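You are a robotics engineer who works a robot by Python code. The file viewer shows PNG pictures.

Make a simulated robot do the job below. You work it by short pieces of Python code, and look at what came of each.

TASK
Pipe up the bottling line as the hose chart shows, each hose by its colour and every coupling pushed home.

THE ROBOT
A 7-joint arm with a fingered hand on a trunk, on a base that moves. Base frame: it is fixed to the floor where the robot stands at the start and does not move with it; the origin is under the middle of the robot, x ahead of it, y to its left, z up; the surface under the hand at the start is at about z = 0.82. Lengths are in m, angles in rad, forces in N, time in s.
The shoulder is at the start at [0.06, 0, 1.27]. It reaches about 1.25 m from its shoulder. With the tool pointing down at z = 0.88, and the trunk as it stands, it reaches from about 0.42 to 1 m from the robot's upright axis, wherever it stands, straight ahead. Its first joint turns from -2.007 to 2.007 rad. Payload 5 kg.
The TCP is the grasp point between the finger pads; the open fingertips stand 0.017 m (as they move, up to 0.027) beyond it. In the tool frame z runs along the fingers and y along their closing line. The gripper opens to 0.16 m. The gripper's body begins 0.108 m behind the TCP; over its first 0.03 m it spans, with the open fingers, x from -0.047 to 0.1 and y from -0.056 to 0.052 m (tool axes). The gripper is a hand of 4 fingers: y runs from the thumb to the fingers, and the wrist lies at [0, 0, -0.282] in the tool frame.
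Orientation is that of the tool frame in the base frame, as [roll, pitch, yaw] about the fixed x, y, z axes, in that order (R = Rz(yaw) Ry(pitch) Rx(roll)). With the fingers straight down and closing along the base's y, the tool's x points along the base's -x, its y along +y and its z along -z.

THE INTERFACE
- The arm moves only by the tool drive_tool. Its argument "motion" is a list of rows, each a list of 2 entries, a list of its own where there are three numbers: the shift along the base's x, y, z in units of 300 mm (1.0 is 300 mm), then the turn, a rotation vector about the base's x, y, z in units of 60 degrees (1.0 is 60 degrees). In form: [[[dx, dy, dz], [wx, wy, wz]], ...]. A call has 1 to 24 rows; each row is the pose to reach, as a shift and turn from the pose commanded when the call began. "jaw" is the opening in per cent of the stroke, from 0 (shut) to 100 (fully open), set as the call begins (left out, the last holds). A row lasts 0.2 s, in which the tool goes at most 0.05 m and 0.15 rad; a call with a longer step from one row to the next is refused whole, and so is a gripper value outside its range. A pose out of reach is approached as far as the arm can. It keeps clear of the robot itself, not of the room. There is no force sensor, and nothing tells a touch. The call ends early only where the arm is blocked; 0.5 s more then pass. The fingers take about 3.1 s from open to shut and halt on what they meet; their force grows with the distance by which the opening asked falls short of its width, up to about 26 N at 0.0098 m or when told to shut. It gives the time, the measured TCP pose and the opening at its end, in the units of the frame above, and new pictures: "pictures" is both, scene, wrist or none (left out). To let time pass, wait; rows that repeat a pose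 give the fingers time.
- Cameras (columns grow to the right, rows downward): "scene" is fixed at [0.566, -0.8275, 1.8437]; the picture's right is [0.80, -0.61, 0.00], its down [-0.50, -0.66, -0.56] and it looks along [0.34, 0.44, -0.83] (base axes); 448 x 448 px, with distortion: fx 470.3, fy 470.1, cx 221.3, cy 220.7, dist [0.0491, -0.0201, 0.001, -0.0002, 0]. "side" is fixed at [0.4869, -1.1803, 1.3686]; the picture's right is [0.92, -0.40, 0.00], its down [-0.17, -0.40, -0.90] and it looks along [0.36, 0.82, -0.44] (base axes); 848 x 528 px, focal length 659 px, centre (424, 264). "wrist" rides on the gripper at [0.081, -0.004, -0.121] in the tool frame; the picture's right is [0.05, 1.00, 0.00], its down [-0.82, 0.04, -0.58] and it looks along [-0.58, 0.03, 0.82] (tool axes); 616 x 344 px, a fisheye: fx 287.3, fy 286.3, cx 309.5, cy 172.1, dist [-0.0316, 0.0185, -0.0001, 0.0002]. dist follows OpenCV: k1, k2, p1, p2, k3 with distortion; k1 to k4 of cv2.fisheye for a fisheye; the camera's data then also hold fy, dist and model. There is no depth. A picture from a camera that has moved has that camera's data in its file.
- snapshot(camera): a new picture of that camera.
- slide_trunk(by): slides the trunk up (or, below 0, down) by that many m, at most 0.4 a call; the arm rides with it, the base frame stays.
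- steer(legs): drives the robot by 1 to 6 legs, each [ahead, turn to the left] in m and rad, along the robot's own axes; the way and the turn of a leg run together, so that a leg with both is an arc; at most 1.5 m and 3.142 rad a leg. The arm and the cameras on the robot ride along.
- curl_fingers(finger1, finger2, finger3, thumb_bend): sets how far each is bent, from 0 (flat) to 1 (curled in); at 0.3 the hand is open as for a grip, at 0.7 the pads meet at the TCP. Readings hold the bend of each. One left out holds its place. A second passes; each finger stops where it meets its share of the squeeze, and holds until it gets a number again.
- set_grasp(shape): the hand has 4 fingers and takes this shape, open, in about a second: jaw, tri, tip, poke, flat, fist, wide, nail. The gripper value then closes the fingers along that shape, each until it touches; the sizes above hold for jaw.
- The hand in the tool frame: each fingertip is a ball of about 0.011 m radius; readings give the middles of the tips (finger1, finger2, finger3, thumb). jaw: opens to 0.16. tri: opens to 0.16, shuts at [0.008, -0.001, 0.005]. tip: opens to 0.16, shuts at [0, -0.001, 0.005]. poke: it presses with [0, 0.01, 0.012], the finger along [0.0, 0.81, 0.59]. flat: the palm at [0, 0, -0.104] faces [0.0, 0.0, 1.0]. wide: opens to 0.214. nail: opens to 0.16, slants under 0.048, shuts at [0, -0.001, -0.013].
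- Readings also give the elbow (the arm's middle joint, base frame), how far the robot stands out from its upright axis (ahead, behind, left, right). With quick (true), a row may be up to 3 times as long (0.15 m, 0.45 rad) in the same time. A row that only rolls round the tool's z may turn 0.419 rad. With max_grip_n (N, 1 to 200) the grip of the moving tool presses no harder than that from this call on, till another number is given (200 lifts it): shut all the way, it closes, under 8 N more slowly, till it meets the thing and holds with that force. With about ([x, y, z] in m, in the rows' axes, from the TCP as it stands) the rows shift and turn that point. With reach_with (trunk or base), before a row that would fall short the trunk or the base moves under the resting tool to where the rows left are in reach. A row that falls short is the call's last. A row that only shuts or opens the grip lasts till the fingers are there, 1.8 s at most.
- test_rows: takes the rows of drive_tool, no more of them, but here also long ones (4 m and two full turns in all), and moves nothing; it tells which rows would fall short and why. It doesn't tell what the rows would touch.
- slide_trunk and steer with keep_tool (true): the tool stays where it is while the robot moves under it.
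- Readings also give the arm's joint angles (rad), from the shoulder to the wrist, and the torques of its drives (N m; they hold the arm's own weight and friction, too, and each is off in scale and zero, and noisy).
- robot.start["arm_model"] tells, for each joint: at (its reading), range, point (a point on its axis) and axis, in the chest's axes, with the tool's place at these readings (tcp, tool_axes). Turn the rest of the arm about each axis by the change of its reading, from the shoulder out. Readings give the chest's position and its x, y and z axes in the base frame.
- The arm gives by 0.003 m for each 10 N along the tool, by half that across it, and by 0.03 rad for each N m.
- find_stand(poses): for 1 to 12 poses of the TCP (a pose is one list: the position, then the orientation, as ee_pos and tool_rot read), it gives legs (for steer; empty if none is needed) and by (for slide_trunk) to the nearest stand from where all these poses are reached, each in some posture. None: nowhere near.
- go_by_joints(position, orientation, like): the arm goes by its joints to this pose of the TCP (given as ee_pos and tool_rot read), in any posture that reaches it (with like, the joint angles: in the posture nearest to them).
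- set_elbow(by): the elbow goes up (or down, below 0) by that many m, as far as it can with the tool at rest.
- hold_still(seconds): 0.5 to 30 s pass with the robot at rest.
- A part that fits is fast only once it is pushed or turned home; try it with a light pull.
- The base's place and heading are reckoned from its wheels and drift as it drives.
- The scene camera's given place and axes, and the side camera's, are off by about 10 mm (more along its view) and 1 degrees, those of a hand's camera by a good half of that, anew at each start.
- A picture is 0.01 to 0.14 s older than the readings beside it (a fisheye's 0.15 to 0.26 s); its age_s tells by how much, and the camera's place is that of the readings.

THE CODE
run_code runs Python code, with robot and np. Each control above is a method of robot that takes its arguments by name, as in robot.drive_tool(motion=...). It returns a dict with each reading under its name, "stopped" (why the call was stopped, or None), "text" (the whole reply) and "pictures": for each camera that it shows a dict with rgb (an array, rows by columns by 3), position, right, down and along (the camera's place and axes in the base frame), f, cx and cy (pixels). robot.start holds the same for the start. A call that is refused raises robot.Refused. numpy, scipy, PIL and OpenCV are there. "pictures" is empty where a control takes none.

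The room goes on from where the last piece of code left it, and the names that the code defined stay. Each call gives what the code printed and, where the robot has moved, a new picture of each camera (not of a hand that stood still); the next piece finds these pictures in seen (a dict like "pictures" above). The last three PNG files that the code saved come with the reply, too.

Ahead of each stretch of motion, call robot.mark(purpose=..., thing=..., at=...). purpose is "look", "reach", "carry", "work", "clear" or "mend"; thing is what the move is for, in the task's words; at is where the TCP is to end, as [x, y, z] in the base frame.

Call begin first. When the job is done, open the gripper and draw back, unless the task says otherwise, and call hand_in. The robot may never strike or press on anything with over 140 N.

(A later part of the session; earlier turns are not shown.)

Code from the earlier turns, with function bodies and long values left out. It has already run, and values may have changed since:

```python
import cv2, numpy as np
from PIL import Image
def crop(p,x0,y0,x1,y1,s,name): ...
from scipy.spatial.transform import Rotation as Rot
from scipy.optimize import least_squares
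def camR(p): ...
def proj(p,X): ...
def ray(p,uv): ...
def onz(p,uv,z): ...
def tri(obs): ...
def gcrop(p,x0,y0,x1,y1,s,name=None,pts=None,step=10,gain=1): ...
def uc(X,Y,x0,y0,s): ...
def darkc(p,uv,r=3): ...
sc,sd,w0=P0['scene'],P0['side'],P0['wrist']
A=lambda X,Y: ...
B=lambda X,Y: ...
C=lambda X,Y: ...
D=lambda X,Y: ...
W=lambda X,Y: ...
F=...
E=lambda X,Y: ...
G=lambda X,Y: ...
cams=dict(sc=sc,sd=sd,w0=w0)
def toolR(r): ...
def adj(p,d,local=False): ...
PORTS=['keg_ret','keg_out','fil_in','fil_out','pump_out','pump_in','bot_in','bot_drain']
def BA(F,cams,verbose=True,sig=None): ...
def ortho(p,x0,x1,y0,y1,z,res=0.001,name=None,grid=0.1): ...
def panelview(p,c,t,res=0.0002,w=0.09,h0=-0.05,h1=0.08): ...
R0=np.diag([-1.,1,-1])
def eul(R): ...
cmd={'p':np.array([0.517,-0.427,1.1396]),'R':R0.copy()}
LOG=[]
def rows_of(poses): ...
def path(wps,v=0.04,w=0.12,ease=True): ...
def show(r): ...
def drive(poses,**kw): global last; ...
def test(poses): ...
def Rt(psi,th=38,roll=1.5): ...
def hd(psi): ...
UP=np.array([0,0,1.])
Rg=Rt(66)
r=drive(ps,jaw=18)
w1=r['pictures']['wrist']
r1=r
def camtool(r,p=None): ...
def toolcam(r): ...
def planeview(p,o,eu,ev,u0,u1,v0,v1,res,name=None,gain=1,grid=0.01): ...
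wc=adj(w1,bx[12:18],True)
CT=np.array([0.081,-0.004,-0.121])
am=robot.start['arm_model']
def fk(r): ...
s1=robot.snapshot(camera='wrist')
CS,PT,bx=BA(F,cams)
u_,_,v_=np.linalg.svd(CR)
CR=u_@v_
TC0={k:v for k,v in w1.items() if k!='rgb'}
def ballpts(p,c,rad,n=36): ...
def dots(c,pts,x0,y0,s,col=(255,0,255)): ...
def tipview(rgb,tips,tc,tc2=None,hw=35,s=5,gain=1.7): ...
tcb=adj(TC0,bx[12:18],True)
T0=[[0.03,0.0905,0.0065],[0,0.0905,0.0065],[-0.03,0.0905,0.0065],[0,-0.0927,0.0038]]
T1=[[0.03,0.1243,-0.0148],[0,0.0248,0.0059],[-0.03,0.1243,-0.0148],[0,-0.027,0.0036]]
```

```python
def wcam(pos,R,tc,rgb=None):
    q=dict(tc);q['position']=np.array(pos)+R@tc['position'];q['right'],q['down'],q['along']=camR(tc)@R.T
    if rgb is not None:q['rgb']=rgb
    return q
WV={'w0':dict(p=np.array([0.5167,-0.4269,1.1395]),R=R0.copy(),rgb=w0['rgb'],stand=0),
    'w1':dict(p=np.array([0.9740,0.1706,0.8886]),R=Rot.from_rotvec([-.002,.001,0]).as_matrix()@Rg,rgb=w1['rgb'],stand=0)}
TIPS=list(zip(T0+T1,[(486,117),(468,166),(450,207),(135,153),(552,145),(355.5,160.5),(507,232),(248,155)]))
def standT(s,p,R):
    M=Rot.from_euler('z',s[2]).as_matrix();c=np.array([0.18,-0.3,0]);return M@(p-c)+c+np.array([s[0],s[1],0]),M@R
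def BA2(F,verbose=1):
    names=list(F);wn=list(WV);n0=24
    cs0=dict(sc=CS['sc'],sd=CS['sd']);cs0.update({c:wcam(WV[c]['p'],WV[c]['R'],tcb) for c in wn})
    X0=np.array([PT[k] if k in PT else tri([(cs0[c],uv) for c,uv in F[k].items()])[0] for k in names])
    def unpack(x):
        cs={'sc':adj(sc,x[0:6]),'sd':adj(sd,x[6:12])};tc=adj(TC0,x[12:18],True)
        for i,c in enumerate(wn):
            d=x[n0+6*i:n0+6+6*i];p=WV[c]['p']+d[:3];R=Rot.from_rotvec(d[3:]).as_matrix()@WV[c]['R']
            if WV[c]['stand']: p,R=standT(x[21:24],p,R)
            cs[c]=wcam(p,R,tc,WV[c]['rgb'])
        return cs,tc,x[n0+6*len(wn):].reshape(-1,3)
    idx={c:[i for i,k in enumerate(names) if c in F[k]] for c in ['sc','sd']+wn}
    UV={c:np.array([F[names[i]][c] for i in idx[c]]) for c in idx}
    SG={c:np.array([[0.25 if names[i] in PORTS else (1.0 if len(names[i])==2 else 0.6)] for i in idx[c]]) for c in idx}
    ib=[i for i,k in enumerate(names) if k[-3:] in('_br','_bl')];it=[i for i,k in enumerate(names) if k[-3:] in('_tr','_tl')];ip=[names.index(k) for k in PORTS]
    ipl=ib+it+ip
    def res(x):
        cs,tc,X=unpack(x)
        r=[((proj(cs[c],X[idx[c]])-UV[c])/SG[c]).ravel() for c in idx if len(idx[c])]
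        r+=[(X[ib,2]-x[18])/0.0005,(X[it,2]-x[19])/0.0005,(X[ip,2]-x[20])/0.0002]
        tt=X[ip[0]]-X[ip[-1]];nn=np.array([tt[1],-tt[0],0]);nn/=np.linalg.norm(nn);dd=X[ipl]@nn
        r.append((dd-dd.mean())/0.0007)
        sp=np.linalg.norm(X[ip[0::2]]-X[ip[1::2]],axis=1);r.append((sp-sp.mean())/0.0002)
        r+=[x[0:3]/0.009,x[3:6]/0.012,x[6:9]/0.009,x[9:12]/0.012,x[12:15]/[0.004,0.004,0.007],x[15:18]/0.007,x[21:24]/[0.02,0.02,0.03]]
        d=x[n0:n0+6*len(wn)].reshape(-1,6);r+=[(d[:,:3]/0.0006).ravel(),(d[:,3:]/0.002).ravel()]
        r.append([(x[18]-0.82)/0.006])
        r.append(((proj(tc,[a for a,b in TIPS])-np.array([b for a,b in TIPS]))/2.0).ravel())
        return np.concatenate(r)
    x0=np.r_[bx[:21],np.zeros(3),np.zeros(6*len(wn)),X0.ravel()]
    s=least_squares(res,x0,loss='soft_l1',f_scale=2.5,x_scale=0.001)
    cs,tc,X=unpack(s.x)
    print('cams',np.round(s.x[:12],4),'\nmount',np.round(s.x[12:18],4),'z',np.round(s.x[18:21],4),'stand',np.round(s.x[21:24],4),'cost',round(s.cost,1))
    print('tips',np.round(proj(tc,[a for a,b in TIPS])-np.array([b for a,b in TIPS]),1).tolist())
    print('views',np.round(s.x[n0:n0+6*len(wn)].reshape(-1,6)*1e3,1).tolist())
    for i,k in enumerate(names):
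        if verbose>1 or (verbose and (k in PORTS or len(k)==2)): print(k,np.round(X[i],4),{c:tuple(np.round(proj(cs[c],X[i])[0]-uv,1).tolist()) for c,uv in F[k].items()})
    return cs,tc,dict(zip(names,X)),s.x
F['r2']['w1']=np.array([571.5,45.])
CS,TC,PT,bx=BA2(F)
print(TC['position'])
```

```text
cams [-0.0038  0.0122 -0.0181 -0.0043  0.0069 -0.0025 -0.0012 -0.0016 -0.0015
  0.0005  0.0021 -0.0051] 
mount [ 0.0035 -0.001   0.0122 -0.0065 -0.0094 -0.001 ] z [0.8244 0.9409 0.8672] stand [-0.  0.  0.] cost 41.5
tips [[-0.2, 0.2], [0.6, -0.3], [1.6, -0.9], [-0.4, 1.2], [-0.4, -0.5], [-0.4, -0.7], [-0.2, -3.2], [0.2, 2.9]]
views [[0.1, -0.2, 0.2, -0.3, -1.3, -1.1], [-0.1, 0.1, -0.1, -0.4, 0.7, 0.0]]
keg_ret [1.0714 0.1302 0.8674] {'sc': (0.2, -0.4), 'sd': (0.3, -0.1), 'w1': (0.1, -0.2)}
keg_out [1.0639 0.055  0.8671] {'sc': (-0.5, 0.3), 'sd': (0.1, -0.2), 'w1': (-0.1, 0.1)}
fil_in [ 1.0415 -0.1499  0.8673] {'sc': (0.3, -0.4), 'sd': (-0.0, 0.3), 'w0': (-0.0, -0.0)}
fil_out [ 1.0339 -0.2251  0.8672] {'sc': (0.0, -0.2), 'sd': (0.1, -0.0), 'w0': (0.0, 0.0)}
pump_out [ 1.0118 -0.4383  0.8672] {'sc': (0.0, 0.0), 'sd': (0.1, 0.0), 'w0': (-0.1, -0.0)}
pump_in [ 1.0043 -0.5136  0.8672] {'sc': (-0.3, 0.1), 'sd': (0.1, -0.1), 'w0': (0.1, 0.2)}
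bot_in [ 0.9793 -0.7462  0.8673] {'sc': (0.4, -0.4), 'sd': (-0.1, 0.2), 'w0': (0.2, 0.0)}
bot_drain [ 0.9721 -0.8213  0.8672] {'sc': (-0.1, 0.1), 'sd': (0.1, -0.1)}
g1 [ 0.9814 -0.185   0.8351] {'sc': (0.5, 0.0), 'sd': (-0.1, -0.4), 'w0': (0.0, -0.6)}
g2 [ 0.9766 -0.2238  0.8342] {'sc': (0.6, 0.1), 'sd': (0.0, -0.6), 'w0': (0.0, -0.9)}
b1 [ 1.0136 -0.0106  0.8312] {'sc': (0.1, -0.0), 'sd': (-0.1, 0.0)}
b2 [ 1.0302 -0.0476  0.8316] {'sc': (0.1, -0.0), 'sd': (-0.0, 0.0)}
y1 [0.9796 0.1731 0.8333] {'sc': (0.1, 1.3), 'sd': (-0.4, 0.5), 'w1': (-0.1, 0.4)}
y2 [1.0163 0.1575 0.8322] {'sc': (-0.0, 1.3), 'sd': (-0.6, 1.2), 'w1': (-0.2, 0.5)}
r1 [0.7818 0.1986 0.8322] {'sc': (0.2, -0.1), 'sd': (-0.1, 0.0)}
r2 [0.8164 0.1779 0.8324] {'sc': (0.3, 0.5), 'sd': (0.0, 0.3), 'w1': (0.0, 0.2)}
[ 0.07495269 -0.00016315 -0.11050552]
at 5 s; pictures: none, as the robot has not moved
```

```python
from scipy.spatial import ConvexHull
from scipy.ndimage import map_coordinates, gaussian_filter
DIM=dict(rb=0.0095,L=0.028,ch=0.0012,rp=0.0042,lp=0.015,rf=0.0055,lf=0.011)
def axis(yaw,pit): return np.array([np.cos(yaw)*np.cos(pit),np.sin(yaw)*np.cos(pit),np.sin(pit)])
def rings(c,a,prof,n=48):
    e1=np.cross(a,[0.01,0.02,1.]);e1/=np.linalg.norm(e1);e2=np.cross(a,e1);an=np.linspace(0,2*np.pi,n,endpoint=False)
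    return np.vstack([c+a*s+r*(np.outer(np.cos(an),e1)+np.outer(np.sin(an),e2)) for s,r in prof])
def prof(part,D_=None):
    D_=D_ or DIM;rb,L,ch=D_['rb'],D_['L'],D_['ch']
    if part=='body': return [(-L/2,rb-ch),(-L/2+ch*.3,rb-ch*.3),(-L/2+ch,rb),(0,rb),(L/2-ch,rb),(L/2-ch*.3,rb-ch*.3),(L/2,rb-ch)]
    if part=='pin': return [(L/2,D_['rp']),(L/2+D_['lp']-0.003,D_['rp']),(L/2+D_['lp'],D_['rp']*0.6)]
    if part=='fer': return [(-L/2,D_['rf']),(-L/2-D_['lf'],D_['rf'])]
def hull(p,c,a,part='body',D_=None):
    uv=proj(p,rings(c,a,prof(part,D_)));h=ConvexHull(uv);return uv[h.vertices],h.equations
def sdist(eq,pts): return (pts@eq[:,:2].T+eq[:,2]).max(1)
def resamp(poly,step=1.5):
    P=np.vstack([poly,poly[:1]]);s=np.r_[0,np.cumsum(np.linalg.norm(np.diff(P,axis=0),axis=1))];t_=np.arange(0,s[-1],step)
    return np.stack([np.interp(t_,s,P[:,0]),np.interp(t_,s,P[:,1])],1)
def chan(rgb,col):
    f=rgb.astype(float)+4;S=f.sum(2);r_,g_,b_=[f[...,i]/S for i in range(3)]
    return {'y':-b_*2.2,'r':(r_-g_)*1.2,'g':(g_-r_)*1.5,'b':(b_-r_)}[col]
def edges(p,c,a,col,sr=3.5,thr=0.03,D_=None):
    poly,eq=hull(p,c,a,'body',D_);pts=resamp(poly);nr=eq[(pts@eq[:,:2].T+eq[:,2]).argmax(1),:2]
    im=chan(p['rgb'],col);ts=np.arange(-sr,sr+.01,0.2);out=[]
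    for q,n in zip(pts,nr):
        tg=np.array([-n[1],n[0]]);v=0
        for o in(-0.7,0,0.7):
            P=q+o*tg+np.outer(ts,n);v=v+map_coordinates(im,[P[:,1],P[:,0]],order=1,mode='nearest')/3
        gq=-np.gradient(gaussian_filter(v,3),0.2);i=gq.argmax()
        if gq[i]>thr and 2<i<len(ts)-3 and 1<q[0]<p['rgb'].shape[1]-2 and 1<q[1]<p['rgb'].shape[0]-2: out.append(q+ts[i]*n)
    return np.array(out)
def drawc(p,c,a,name=None,s=8,hw=45,E_=None,extra=None,gain=1.4):
    u,v=proj(p,c)[0];H,Wd=p['rgb'].shape[:2];x0=int(np.clip(u-hw,0,Wd-2*hw));y0=int(np.clip(v-hw,0,H-2*hw))
    im=gcrop(p,x0,y0,x0+2*hw,y0+2*hw,s,gain=gain)
    for part in('body','pin','fer'): dots(im,resamp(hull(p,c,a,part)[0],1.5),x0,y0,s,(255,0,255) if part=='body' else (0,255,255))
    if E_ is not None: dots(im,E_,x0,y0,s,(255,255,255))
    if extra is not None: dots(im,extra,x0,y0,s,(255,0,0))
    if name: Image.fromarray(im).save(name)
    return im
W1=CS['w1']
objs={'y1':(67,'y'),'y2':(62,'y'),'r2':(63,'r')}
x=np.r_[DIM['rb'],DIM['L'],np.concatenate([[PT[k][0],PT[k][1],np.radians(v[0])] for k,v in objs.items()])]
ZT=bx[18]
for it in range(4):
    D_=dict(DIM,rb=x[0],L=x[1])
    Es=[edges(W1,np.r_[x[2+3*i:4+3*i],ZT+x[0]],axis(x[4+3*i],0),v[1],D_=D_) for i,v in enumerate(objs.values())]
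    def res(x):
        D_=dict(DIM,rb=x[0],L=x[1])
        return np.concatenate([sdist(hull(W1,np.r_[x[2+3*i:4+3*i],ZT+x[0]],axis(x[4+3*i],0),'body',D_)[1],E_) for i,E_ in enumerate(Es)])
    s=least_squares(res,x,loss='cauchy',f_scale=0.4,x_scale=0.001);x=s.x
print(x.round(4),np.degrees(x[4::3]),np.median(abs(s.fun)))
DIM.update(rb=x[0],L=x[1])
Image.fromarray(np.hstack([drawc(W1,np.r_[x[2+3*i:4+3*i],ZT+x[0]],axis(x[4+3*i],0),s=6,hw=42,E_=Es[i]) for i in range(3)])).save('a.png')
```

```text
[0.0089 0.0274 0.9795 0.1732 1.1466 1.0156 0.1563 1.1291 0.8177 0.1774
 1.2672] [65.69613448 64.6955066  72.6025255 ] 0.31309705743861116
at 5 s; pictures: a.png
```

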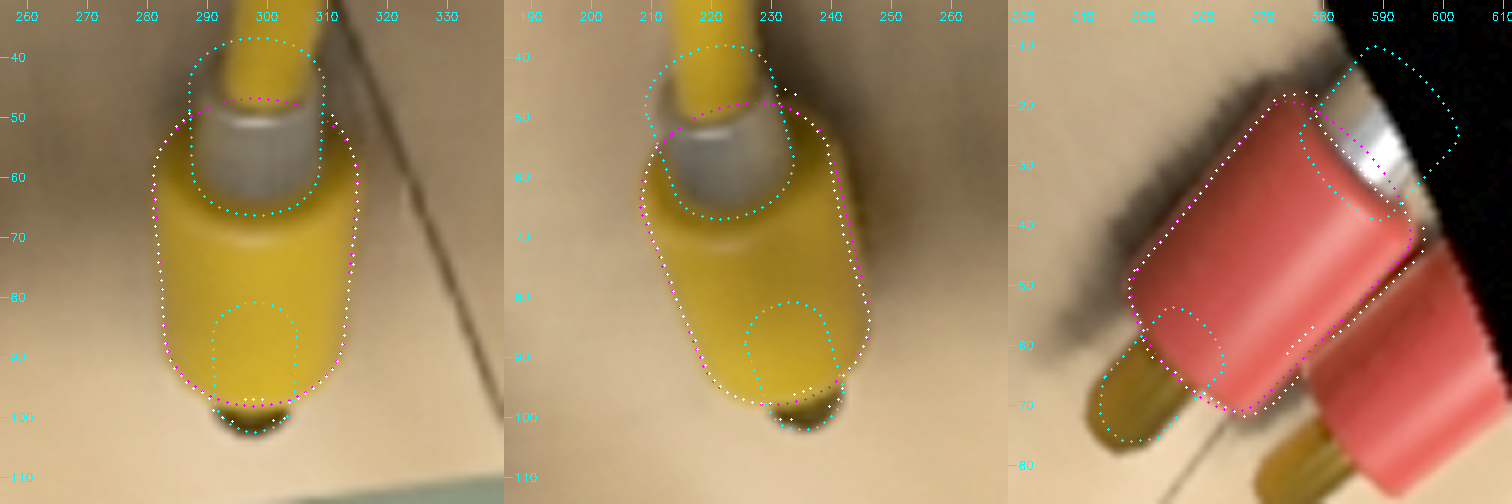

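```python
DIM.update(rb=0.009,L=0.028,rp=0.004,lp=0.016,rf=0.005,lf=0.010)
PIN=np.array([0,-0.001,0.0048])
def left(psi): return hd(psi+90)
off=cmd['p']-WV['w1']['p']; print(off)
cY=np.array([0.9795,0.1732,ZT+0.009]);psi=66
Rg=Rt(psi,38,2.5)
P=cY-hd(psi)*0.007;P[2]=ZT+0.0112
g=P-Rg@PIN+off*0.7
print(g)
robot.mark(purpose='reach',thing='yellow hose coupling',at=g.tolist())
ps=path([(g+left(psi)*0.0035+UP*0.022,Rg),(g+left(psi)*0.0035+UP*0.007,Rg),(g+left(psi)*0.0045,Rg)],v=0.010)
r=drive(ps,jaw=15);print(r['fingertips'])
```

```text
[ 0.00131137  0.00032073 -0.0006    ]
[0.97560688 0.16466925 0.838986  ]
t 7.0 stop None ee [0.9715, 0.1646, 0.8413] err mm [ 0.  -1.9  2.3] rot mrad [ 1. -3.  0.] grip 0.0237
  q [0.417, 1.529, 0.965, 1.049, -0.506, 0.651, -2.653] tq [0.22, -37.0, 11.03, -8.06, 0.08, 0.26, -0.01] chest [-0.0009, -0.0006, 1.2707]
[[0.0306, 0.1244, -0.0148], [-0.0002, 0.0228, 0.0056], [-0.0295, 0.1246, -0.015], [0.0004, -0.0249, 0.0043]]
at 7 s; pictures: scene, wrist, side
```

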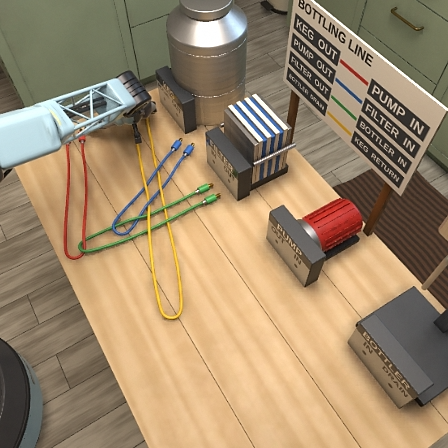

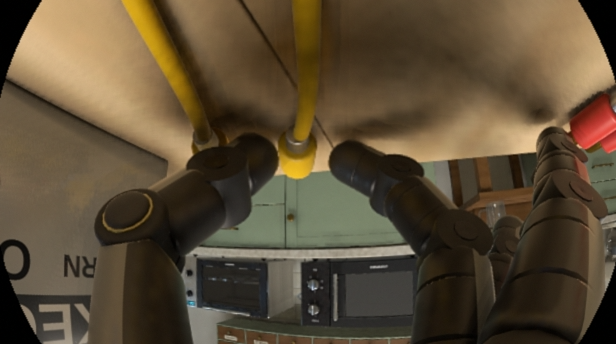

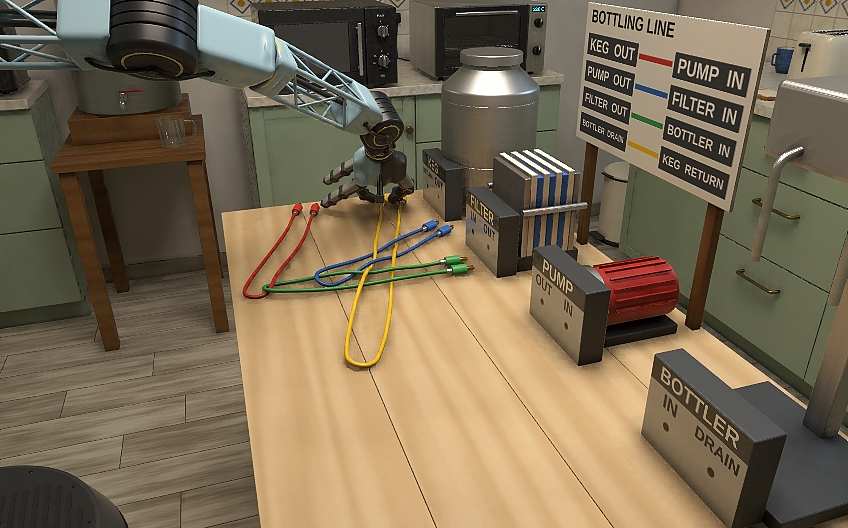

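```python
def posest(r=None):
    r=r or last
    return np.array(r['ee_pos']),Rot.from_rotvec(0.5*Rot.from_matrix(toolR(r)@cmd['R'].T).as_rotvec()).as_matrix()@cmd['R']
# hand frame H: origin at the pinch, x along the coupling, y left, z up (for the nominal lean)
RH=Rt(0,38,2.5)
def hcam(rgb): return wcam(-RH@PIN,RH,TC,rgb)
def fitc(p,c0,yaw0,pit0,col,sig=(0.01,0.01,0.01,0.3,0.3),keep=None,its=4,name='a.png',sr=3.5,thr=0.03,s=9,hw=42):
    x0=np.r_[c0,yaw0,pit0];x=x0.copy()
    for it in range(its):
        E_=edges(p,x[:3],axis(x[3],x[4]),col,sr=sr if it<2 else 2.2,thr=thr)
        if keep: E_=E_[np.array([keep(u,v) for u,v in E_])]
        def res(x): return np.r_[sdist(hull(p,x[:3],axis(x[3],x[4]))[1],E_)/0.5,(x-x0)/np.array(sig)]
        s_=least_squares(res,x,loss='soft_l1',f_scale=0.7,x_scale=[.001,.001,.001,.02,.02]);x=s_.x
    a=axis(x[3],x[4]);tip=x[:3]+a*(DIM['L']/2+DIM['lp'])
    print('centre mm',(x[:3]*1e3).round(1),'yaw,pitch',np.degrees(x[3:]).round(1),'front',((x[:3]+a*DIM['L']/2)*1e3).round(1),'tip',(tip*1e3).round(1),'n',len(E_),'med',np.median(abs(s_.fun[:-5]*.5)).round(2))
    im=drawc(p,x[:3],a,name,s=s,hw=hw,E_=E_)
    return x,im
w2=seen['wrist']
x,_=fitc(hcam(w2['rgb']),[0.007,-0.003,-0.002],0,0,'y',sig=(0.01,0.01,0.01,0.3,0.02))
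p_,R_=posest();W2=wcam(p_,R_,TC,w2['rgb'])
gcrop(W2,150,90,420,220,5,'b.png',pts=proj(W2,[PT['keg_bl']]),gain=1.6)
```

```text
centre mm [ 8.8 -2.7 -5.4] yaw,pitch [-0.7  3.6] front [22.8 -2.8 -4.5] tip [38.8 -3.  -3.5] n 82 med 0.22
at 7 s; pictures: a.png, b.png
```

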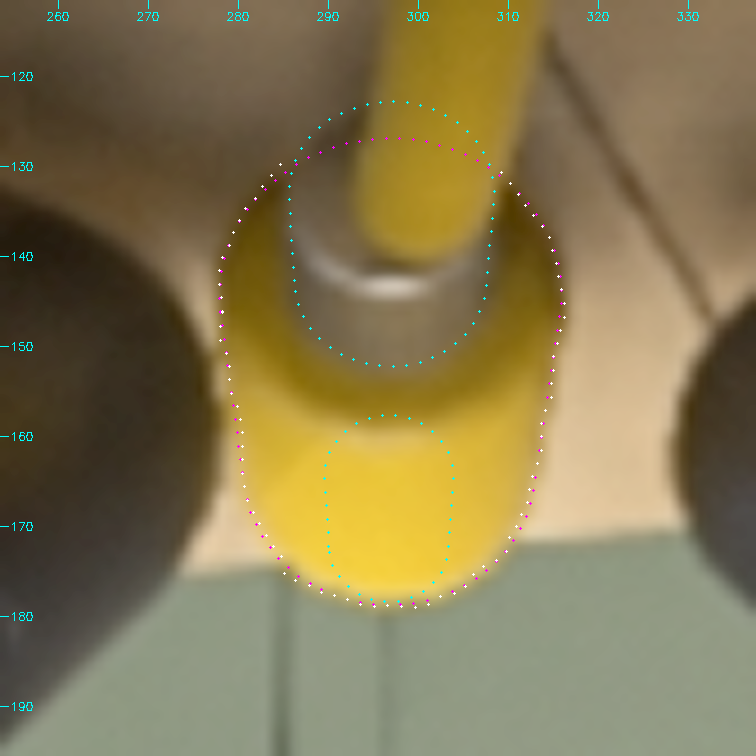

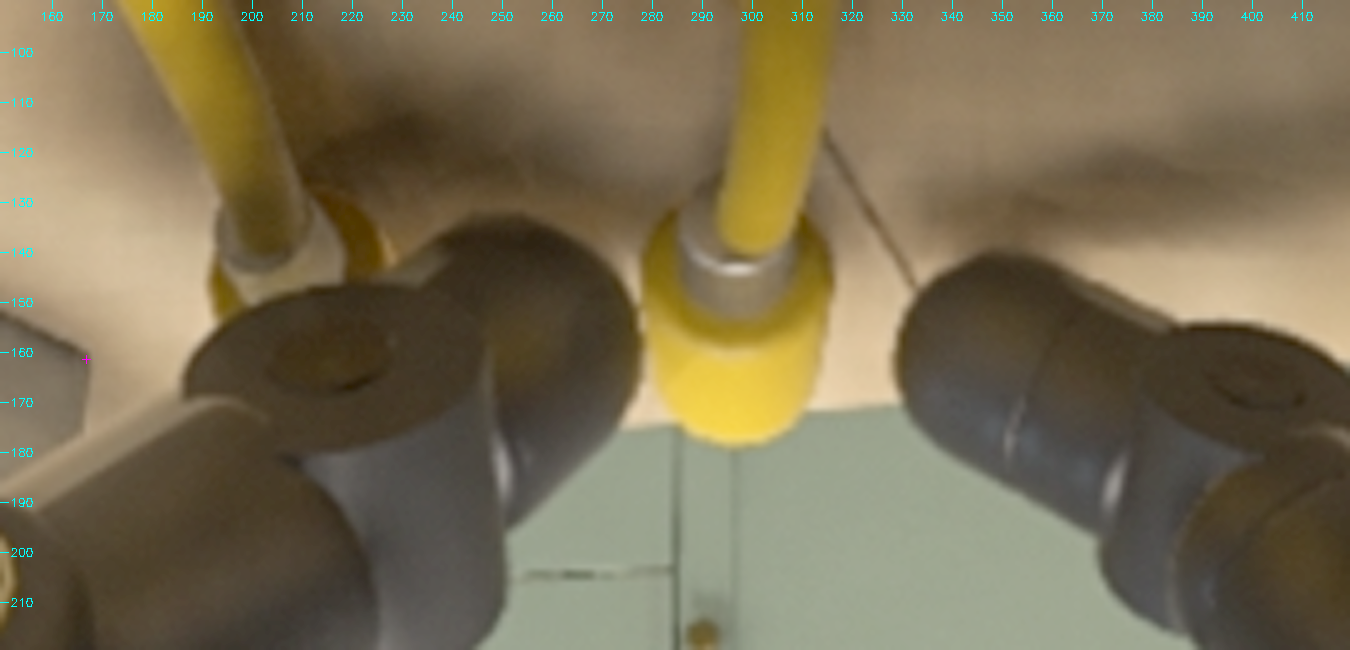

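```python
DIM.update(L=0.030,ch=0.0015)
x,_=fitc(hcam(w2['rgb']),[0.007,-0.003,-0.002],0,0,'y',sig=(0.01,0.01,0.01,0.3,0.1),name=None)
g2=cmd['p']+left(psi)*0.004+hd(psi)*0.001-UP*0.0012
r=drive([(g2,Rg)])
r=drive([(g2,Rg)],jaw=0,pictures='wrist');print(r['fingertips'],r['bend'])
w3=r['pictures']['wrist']
x,_=fitc(hcam(w3['rgb']),[0.007,0,-0.003],0,0,'y',sig=(0.01,0.01,0.01,0.3,0.1))
gcrop(w3,150,90,420,220,5,'b.png',gain=1.6)
```

```text
centre mm [ 9.4 -2.7 -5.5] yaw,pitch [-0.6  2.4] front [24.3 -2.8 -4.9] tip [40.3 -3.  -4.2] n 82 med 0.2
t 7.5 stop None ee [0.9695, 0.1668, 0.8409] err mm [ 1.3 -2.2  3.1] rot mrad [-0. -6. -0.] grip 0.0248
  q [0.419, 1.524, 0.962, 1.065, -0.51, 0.637, -2.646] tq [-1.45, -36.14, 11.9, -5.91, 0.2, 0.57, 0.17] chest [-0.001, -0.0006, 1.2707]
t 8.7 stop None ee [0.9694, 0.1673, 0.8404] err mm [ 1.2 -1.7  2.6] rot mrad [-3. -5. -0.] grip 0.0109
  q [0.419, 1.525, 0.962, 1.065, -0.51, 0.637, -2.646] tq [-1.11, -37.11, 12.51, -7.7, 0.28, 0.57, 0.06] chest [-0.0008, -0.0005, 1.2706]
[[0.0305, 0.1197, -0.0093], [-0.0002, 0.0143, 0.006], [-0.0304, 0.1192, -0.0108], [-0.0005, -0.0182, 0.0035]] [0.06, 0.68, 0.06, 0.67]
centre mm [12.4 -0.2 -7.1] yaw,pitch [0.7 4.8] front [27.3 -0.  -5.8] tip [43.2  0.2 -4.5] n 81 med 0.26
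at 9 s; pictures: scene, wrist, side, a.png, b.png
```

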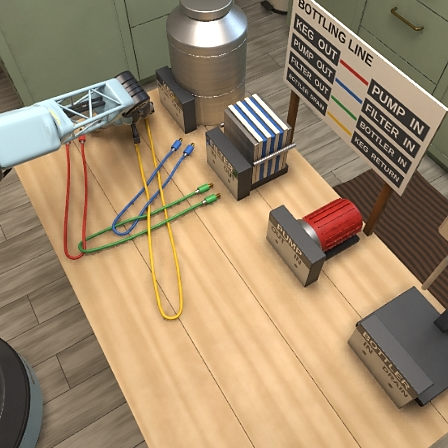

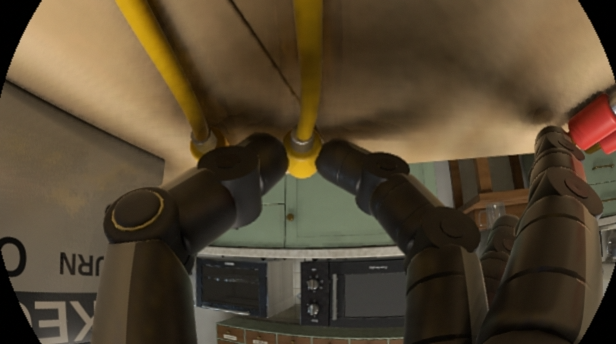

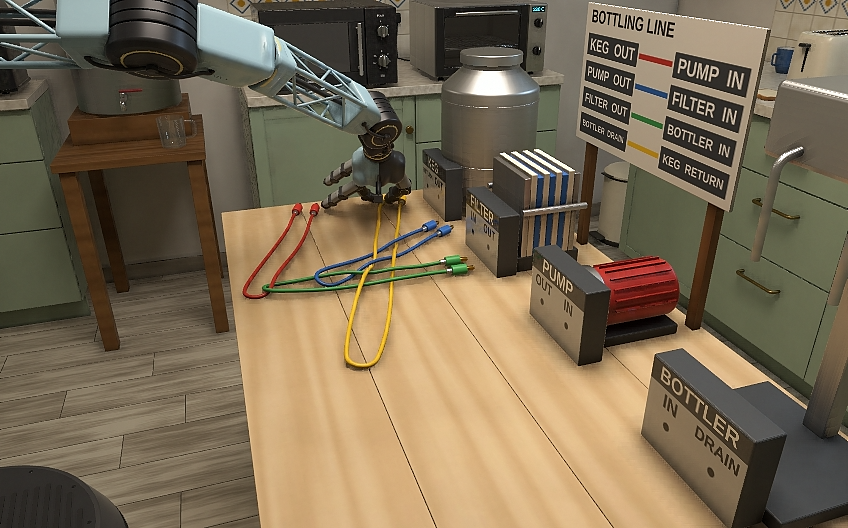

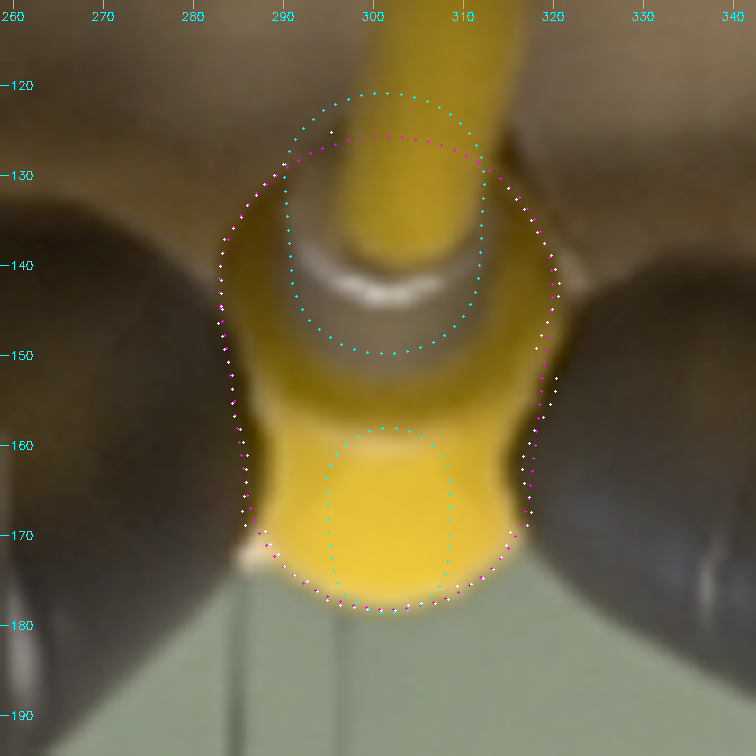

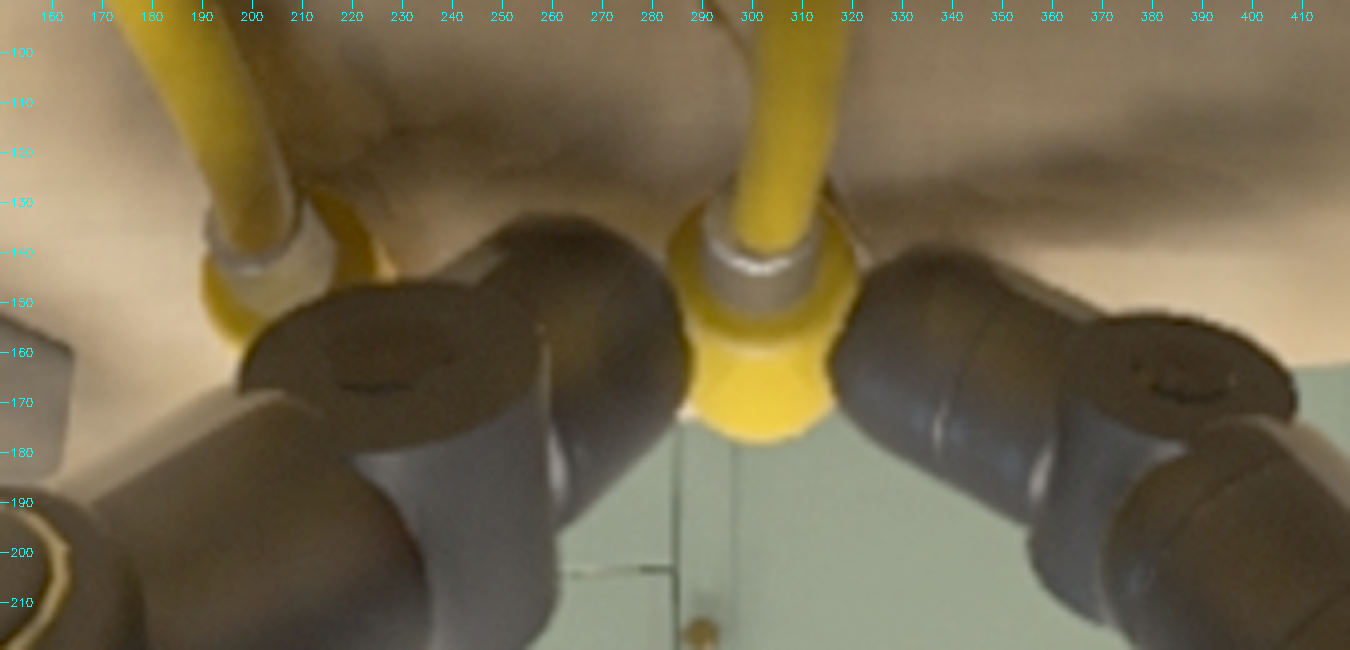

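```python
def jac(r):
    q=np.array(r['joint angles'])-np.array(am['at']);M=np.eye(3);T=np.zeros(3);ax=[];pt=[]
    for i in range(7):
        a=np.array(am['axis'][i]);a=a/np.linalg.norm(a);o=np.array(am['point'][i])
        ax.append(M@a);pt.append(M@o+T+np.array(r['chest position']))
        Q=Rot.from_rotvec(a*q[i]).as_matrix();T=T+M@(o-Q@o);M=M@Q
    return np.array(ax),np.array(pt)
def tq(r,X,Fv):
    ax,pt=jac(r);return -np.einsum('ij,ij->i',ax,np.cross(X-pt,Fv))
p_,R_=posest()
for nm,l in dict(thumb=[0,-0.02,0.004],finger=[0,0.02,0.006],spare=[0.03,0.124,-0.015],cam=[0.1,0,-0.108]).items():
    print(nm,tq(last,p_+R_@np.array(l),np.array([0,0,5.])).round(2))
for c,R,rr in LOG: print((np.array(rr['joint torques'])-np.array(LOG[0][2]['joint torques'])).round(2),rr['bend'],rr['fingertips'][0])
w3b=seen['wrist']
Image.fromarray(np.hstack([gcrop(w,490,80,616,240,4,gain=1.6) for w in (w2,w3,w3b)])).save('a.png')
gcrop(seen['side'],285,150,435,230,9,'b.png',gain=1.4)
gcrop(w3b,150,90,420,220,5,'c.png',gain=1.6)
```

```text
thumb [-0.    3.92 -2.63  0.9  -0.4   0.44  0.06]
finger [-0.    3.72 -2.63  0.79 -0.55  0.31 -0.06]
spare [-0.    3.2  -2.45  0.48 -0.83 -0.13 -0.39]
cam [-0.    3.82 -1.89  0.82 -0.1   0.04 -0.02]
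[0. 0. 0. 0. 0. 0. 0.] [0.01, 0.63, 0.01, 0.62] [0.0306, 0.1244, -0.0148]
[ 1.57  1.39 -3.43  2.18 -0.34  0.94  0.07] [0.01, 0.64, 0.01, 0.64] [0.0306, 0.1244, -0.0148]
[-0.1   2.25 -2.56  4.33 -0.22  1.25  0.25] [0.01, 0.64, 0.01, 0.64] [0.0306, 0.1244, -0.0148]
[ 0.24  1.28 -1.95  2.54 -0.14  1.25  0.14] [0.06, 0.68, 0.06, 0.67] [0.0305, 0.1197, -0.0093]
at 9 s; pictures: a.png, b.png, c.png
```

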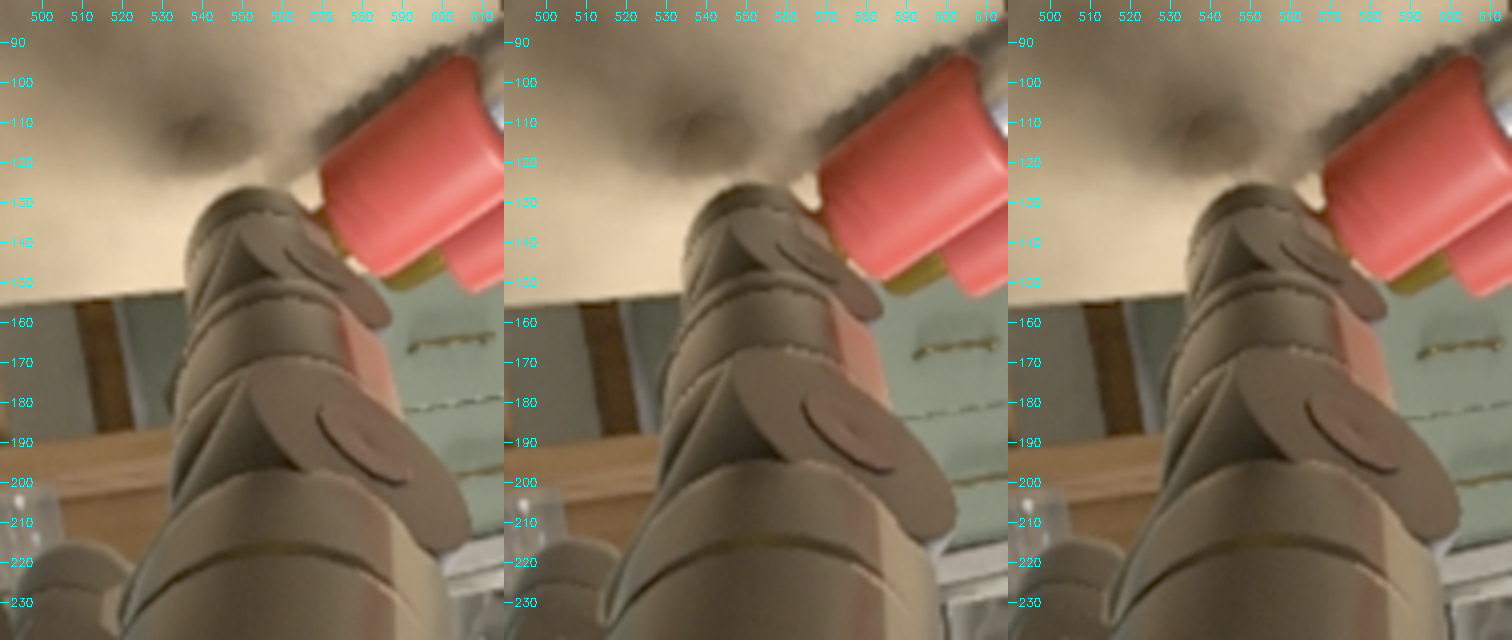

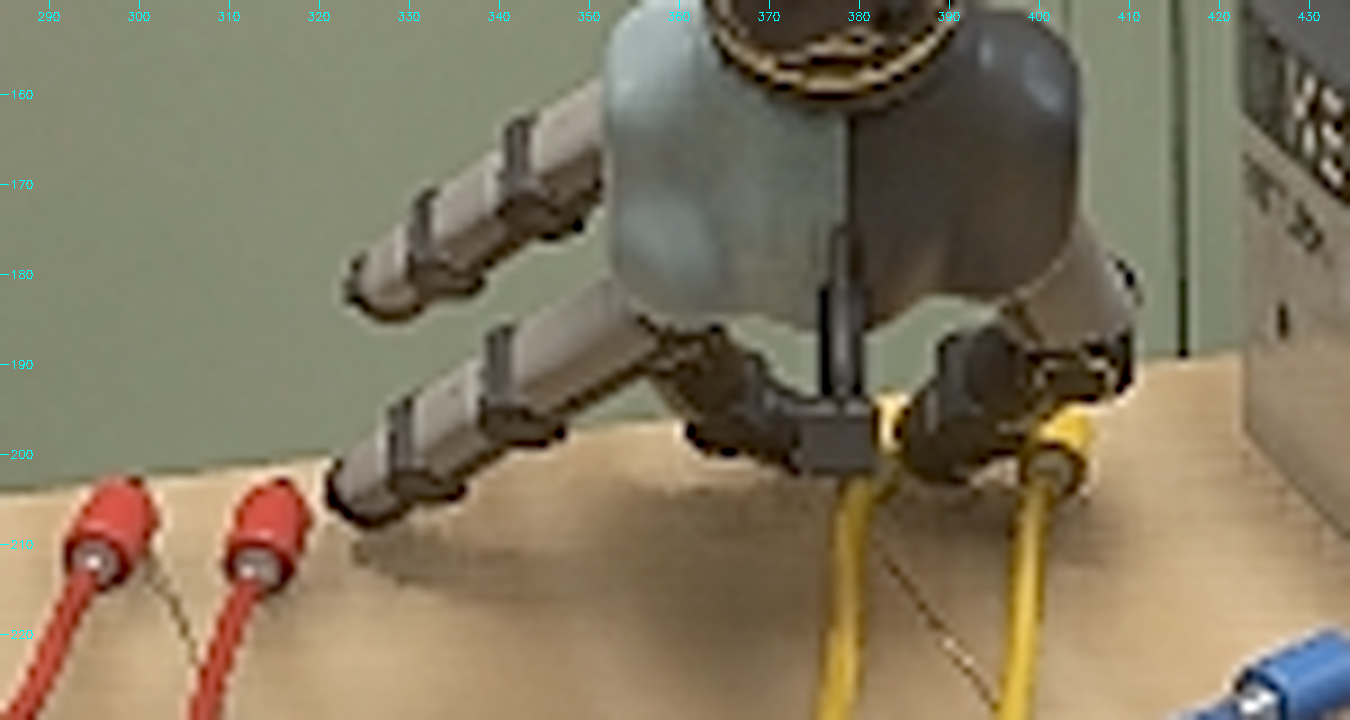

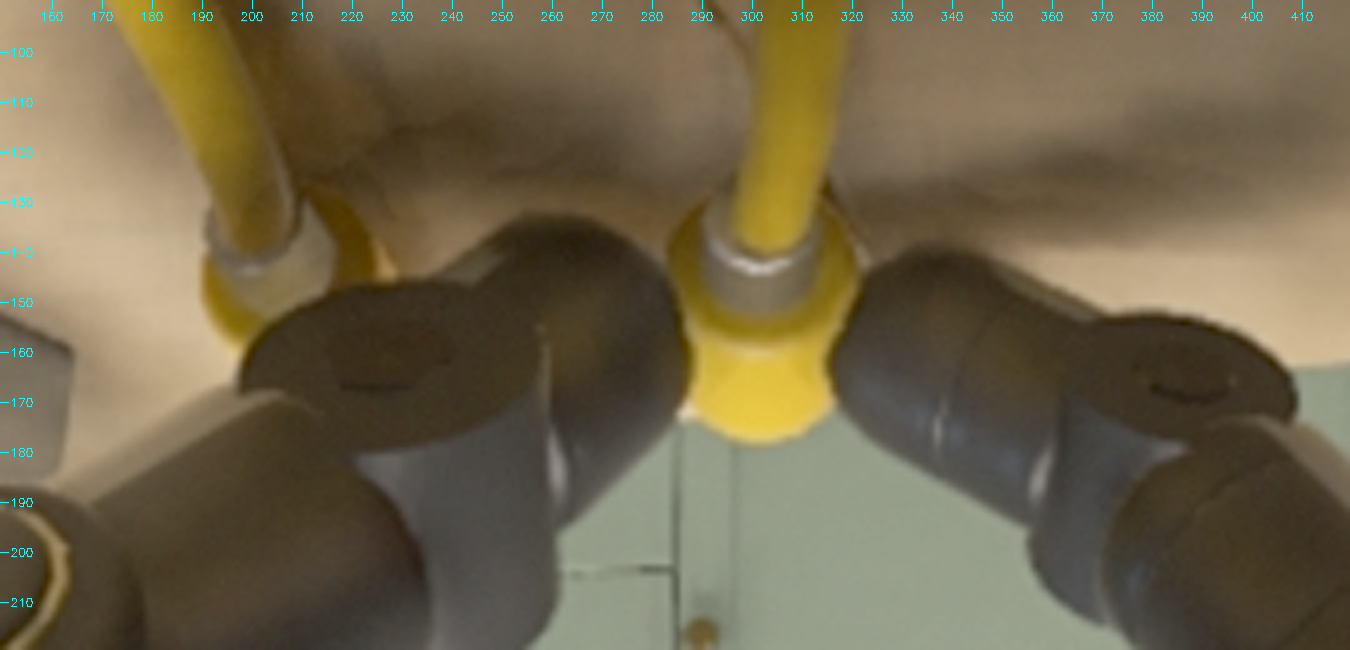

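```python
cmdoff=np.mean([np.array(rr['ee_pos'])-c for c,R,rr in LOG],0);print(cmdoff)
c2,R2_,r2=LOG[1];c3,R3_,r3=LOG[3]
def halfR(rr,R): return Rot.from_rotvec(0.6*Rot.from_matrix(toolR(rr)@R.T).as_rotvec()).as_matrix()@R
WV['w2']=dict(p=np.array(r2['ee_pos']),R=halfR(r2,R2_),rgb=w2['rgb'],stand=0)
WV['w3']=dict(p=np.array(r3['ee_pos']),R=halfR(r3,R3_),rgb=w3b['rgb'],stand=0)
# projected centres from outline fits
xa,_=fitc(hcam(w2['rgb']),[0.007,-0.003,-0.002],0,0,'y',sig=(0.01,0.01,0.01,0.3,0.1),name=None)
F['y1']['w2']=proj(hcam(w2['rgb']),xa[:3])[0]
xb,ia=fitc(CS['w1'],PT['y1'],np.radians(66),0,'y',sig=(0.01,0.01,0.01,0.3,0.1),name=None,s=6);F['y1']['w1']=proj(CS['w1'],xb[:3])[0]
xb,ib=fitc(CS['w1'],PT['r2'],np.radians(66),0,'r',sig=(0.01,0.01,0.01,0.1,0.05),name=None,s=6);F['r2']['w1']=proj(CS['w1'],xb[:3])[0]
Wt=wcam(WV['w2']['p'],WV['w2']['R'],TC,w2['rgb'])
xb,ic=fitc(Wt,PT['r2']-[0,0,0.003],np.radians(66),0,'r',sig=(0.01,0.01,0.01,0.1,0.05),name=None,s=6,sr=6);F['r2']['w2']=proj(Wt,xb[:3])[0]
Image.fromarray(np.hstack([ia,ib,ic])).save('a.png')
F['keg_bl']['w2']=np.array([167.5,161.3]);F['keg_bl']['w3']=np.array([164.3,160.])
for k in('y1','y2'): F[k].pop('sc',None)
import inspect
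CS,TC,PT,bx=BA2(F)
print(TC['position'])
```

```text
[ 0.00024894 -0.0014501   0.0022855 ]
centre mm [ 9.4 -2.7 -5.5] yaw,pitch [-0.6  2.4] front [24.3 -2.8 -4.9] tip [40.3 -3.  -4.2] n 82 med 0.2
centre mm [979.7 173.7 832.8] yaw,pitch [65.5 -3.3] front [986.  187.3 832. ] tip [992.6 201.9 831. ] n 82 med 0.19
centre mm [820.4 173.  836.4] yaw,pitch [82.2 -6.9] front [822.4 187.7 834.6] tip [824.6 203.4 832.7] n 82 med 0.19
centre mm [811.8 182.3 830.7] yaw,pitch [73.7  3.9] front [816.  196.6 831.7] tip [820.5 212.  832.8] n 82 med 0.29
cams [-0.003   0.0117 -0.018  -0.0038  0.0078 -0.0022 -0.0011 -0.0017 -0.0013
  0.0005  0.0028 -0.005 ] 
mount [ 0.0034 -0.0009  0.0122 -0.0059 -0.0089 -0.0011] z [0.8238 0.9405 0.8668] stand [ 0. -0. -0.] cost 41.9
tips [[-0.2, 0.2], [0.6, -0.3], [1.6, -0.9], [-0.4, 1.2], [-0.5, -0.5], [-0.3, -0.7], [-0.2, -3.2], [0.2, 2.9]]
views [[0.1, -0.2, 0.2, -0.4, -1.1, -1.1], [-0.5, 0.3, -0.5, -0.2, 1.0, 0.6], [-0.0, 0.1, -0.2, 0.0, 0.5, -0.2], [0.4, -0.3, 0.6, -0.0, -0.7, -0.3]]
keg_ret [1.0712 0.1305 0.8669] {'sc': (0.2, -0.3), 'sd': (0.3, -0.1), 'w1': (0.1, -0.2)}
keg_out [1.0637 0.0553 0.8667] {'sc': (-0.5, 0.4), 'sd': (0.1, -0.2), 'w1': (-0.1, 0.1)}
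fil_in [ 1.0414 -0.1495  0.8668] {'sc': (0.3, -0.4), 'sd': (-0.0, 0.2), 'w0': (-0.0, -0.1)}
fil_out [ 1.0338 -0.2247  0.8667] {'sc': (0.0, -0.1), 'sd': (0.1, -0.0), 'w0': (0.0, 0.0)}
pump_out [ 1.0118 -0.4381  0.8668] {'sc': (0.0, 0.0), 'sd': (0.1, 0.0), 'w0': (-0.1, 0.0)}
pump_in [ 1.0042 -0.5134  0.8667] {'sc': (-0.3, 0.1), 'sd': (0.1, -0.1), 'w0': (0.1, 0.2)}
bot_in [ 0.9793 -0.746   0.8668] {'sc': (0.4, -0.4), 'sd': (-0.1, 0.2), 'w0': (0.1, 0.0)}
bot_drain [ 0.9721 -0.8213  0.8668] {'sc': (-0.1, 0.1), 'sd': (0.1, -0.1)}
g1 [ 0.9813 -0.1846  0.8347] {'sc': (0.5, 0.0), 'sd': (-0.1, -0.4), 'w0': (0.0, -0.6)}
g2 [ 0.9765 -0.2234  0.8338] {'sc': (0.6, 0.1), 'sd': (0.0, -0.6), 'w0': (0.0, -0.9)}
b1 [ 1.0135 -0.01    0.8307] {'sc': (0.1, -0.0), 'sd': (-0.1, 0.0)}
b2 [ 1.0301 -0.047   0.8311] {'sc': (0.1, -0.0), 'sd': (-0.0, 0.0)}
y1 [0.9798 0.1748 0.8317] {'sd': (-0.4, 0.8), 'w1': (-0.1, 0.0), 'w2': (-0.0, 0.1)}
y2 [1.0145 0.1561 0.8332] {'sd': (-0.9, 1.0), 'w1': (-0.2, 0.2)}
r1 [0.7816 0.1996 0.8317] {'sc': (0.2, -0.1), 'sd': (-0.1, 0.0)}
r2 [0.8157 0.1778 0.8324] {'sc': (0.3, 0.6), 'sd': (-0.1, 0.3), 'w1': (0.1, 0.0), 'w2': (-0.2, 0.2)}
[ 0.07488924 -0.00026694 -0.1105425 ]
at 9 s; pictures: a.png
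```

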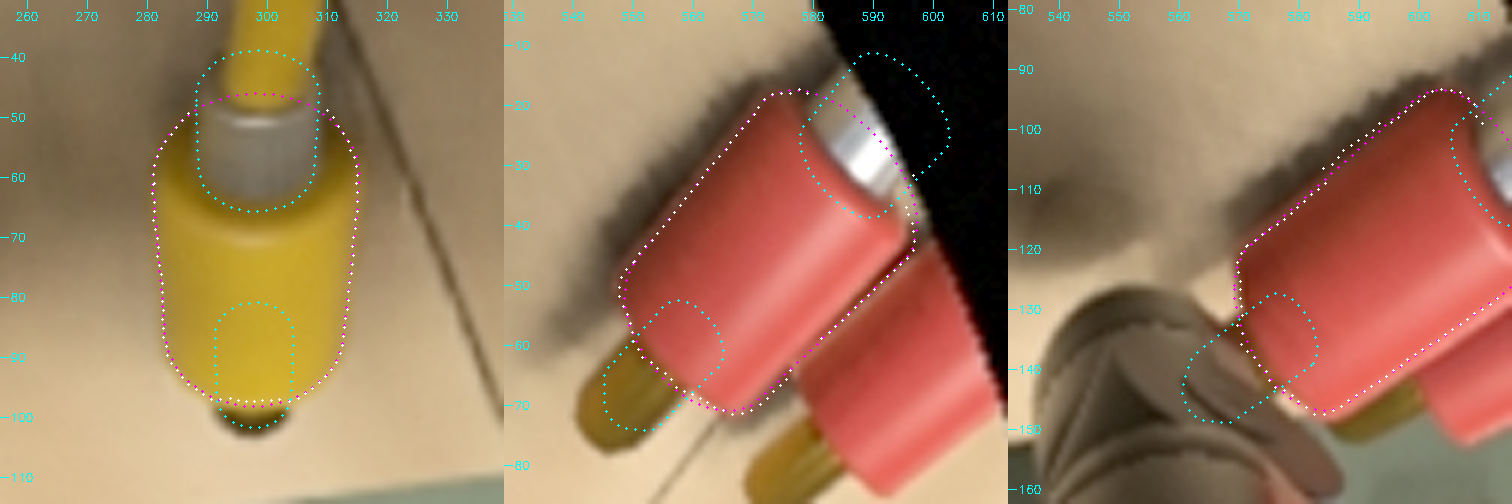

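```python
robot.mark(purpose='reach',thing='yellow hose coupling',at=(cmd['p']-UP*0.0045).tolist())
g3=cmd['p']+left(psi)*0.0015+hd(psi)*0.003-UP*0.0045
r=drive([(cmd['p']*0.5+g3*0.5,Rg),(g3,Rg)],jaw=15,pictures='wrist')
w4=r['pictures']['wrist']
x,_=fitc(hcam(w4['rgb']),[0.007,0,-0.003],0,0,'y',sig=(0.01,0.01,0.01,0.3,0.1))
gcrop(w4,150,90,420,220,5,'b.png',gain=1.6)
```

```text
t 9.6 stop None ee [0.9708, 0.1695, 0.8397] err mm [ 2.7 -2.9  6.4] rot mrad [ -3. -10.  -7.] grip 0.019
  q [0.414, 1.527, 0.96, 1.061, -0.51, 0.632, -2.644] tq [-2.57, -31.81, 8.66, -5.44, -0.07, 0.29, 0.15] chest [-0.0008, 0.0, 1.2708]
centre mm [ 8.1  1.2 -4.8] yaw,pitch [-0.2  1.6] front [23.1  1.2 -4.4] tip [39.1  1.1 -3.9] n 84 med 0.45
at 10 s; pictures: scene, wrist, side, a.png, b.png
```

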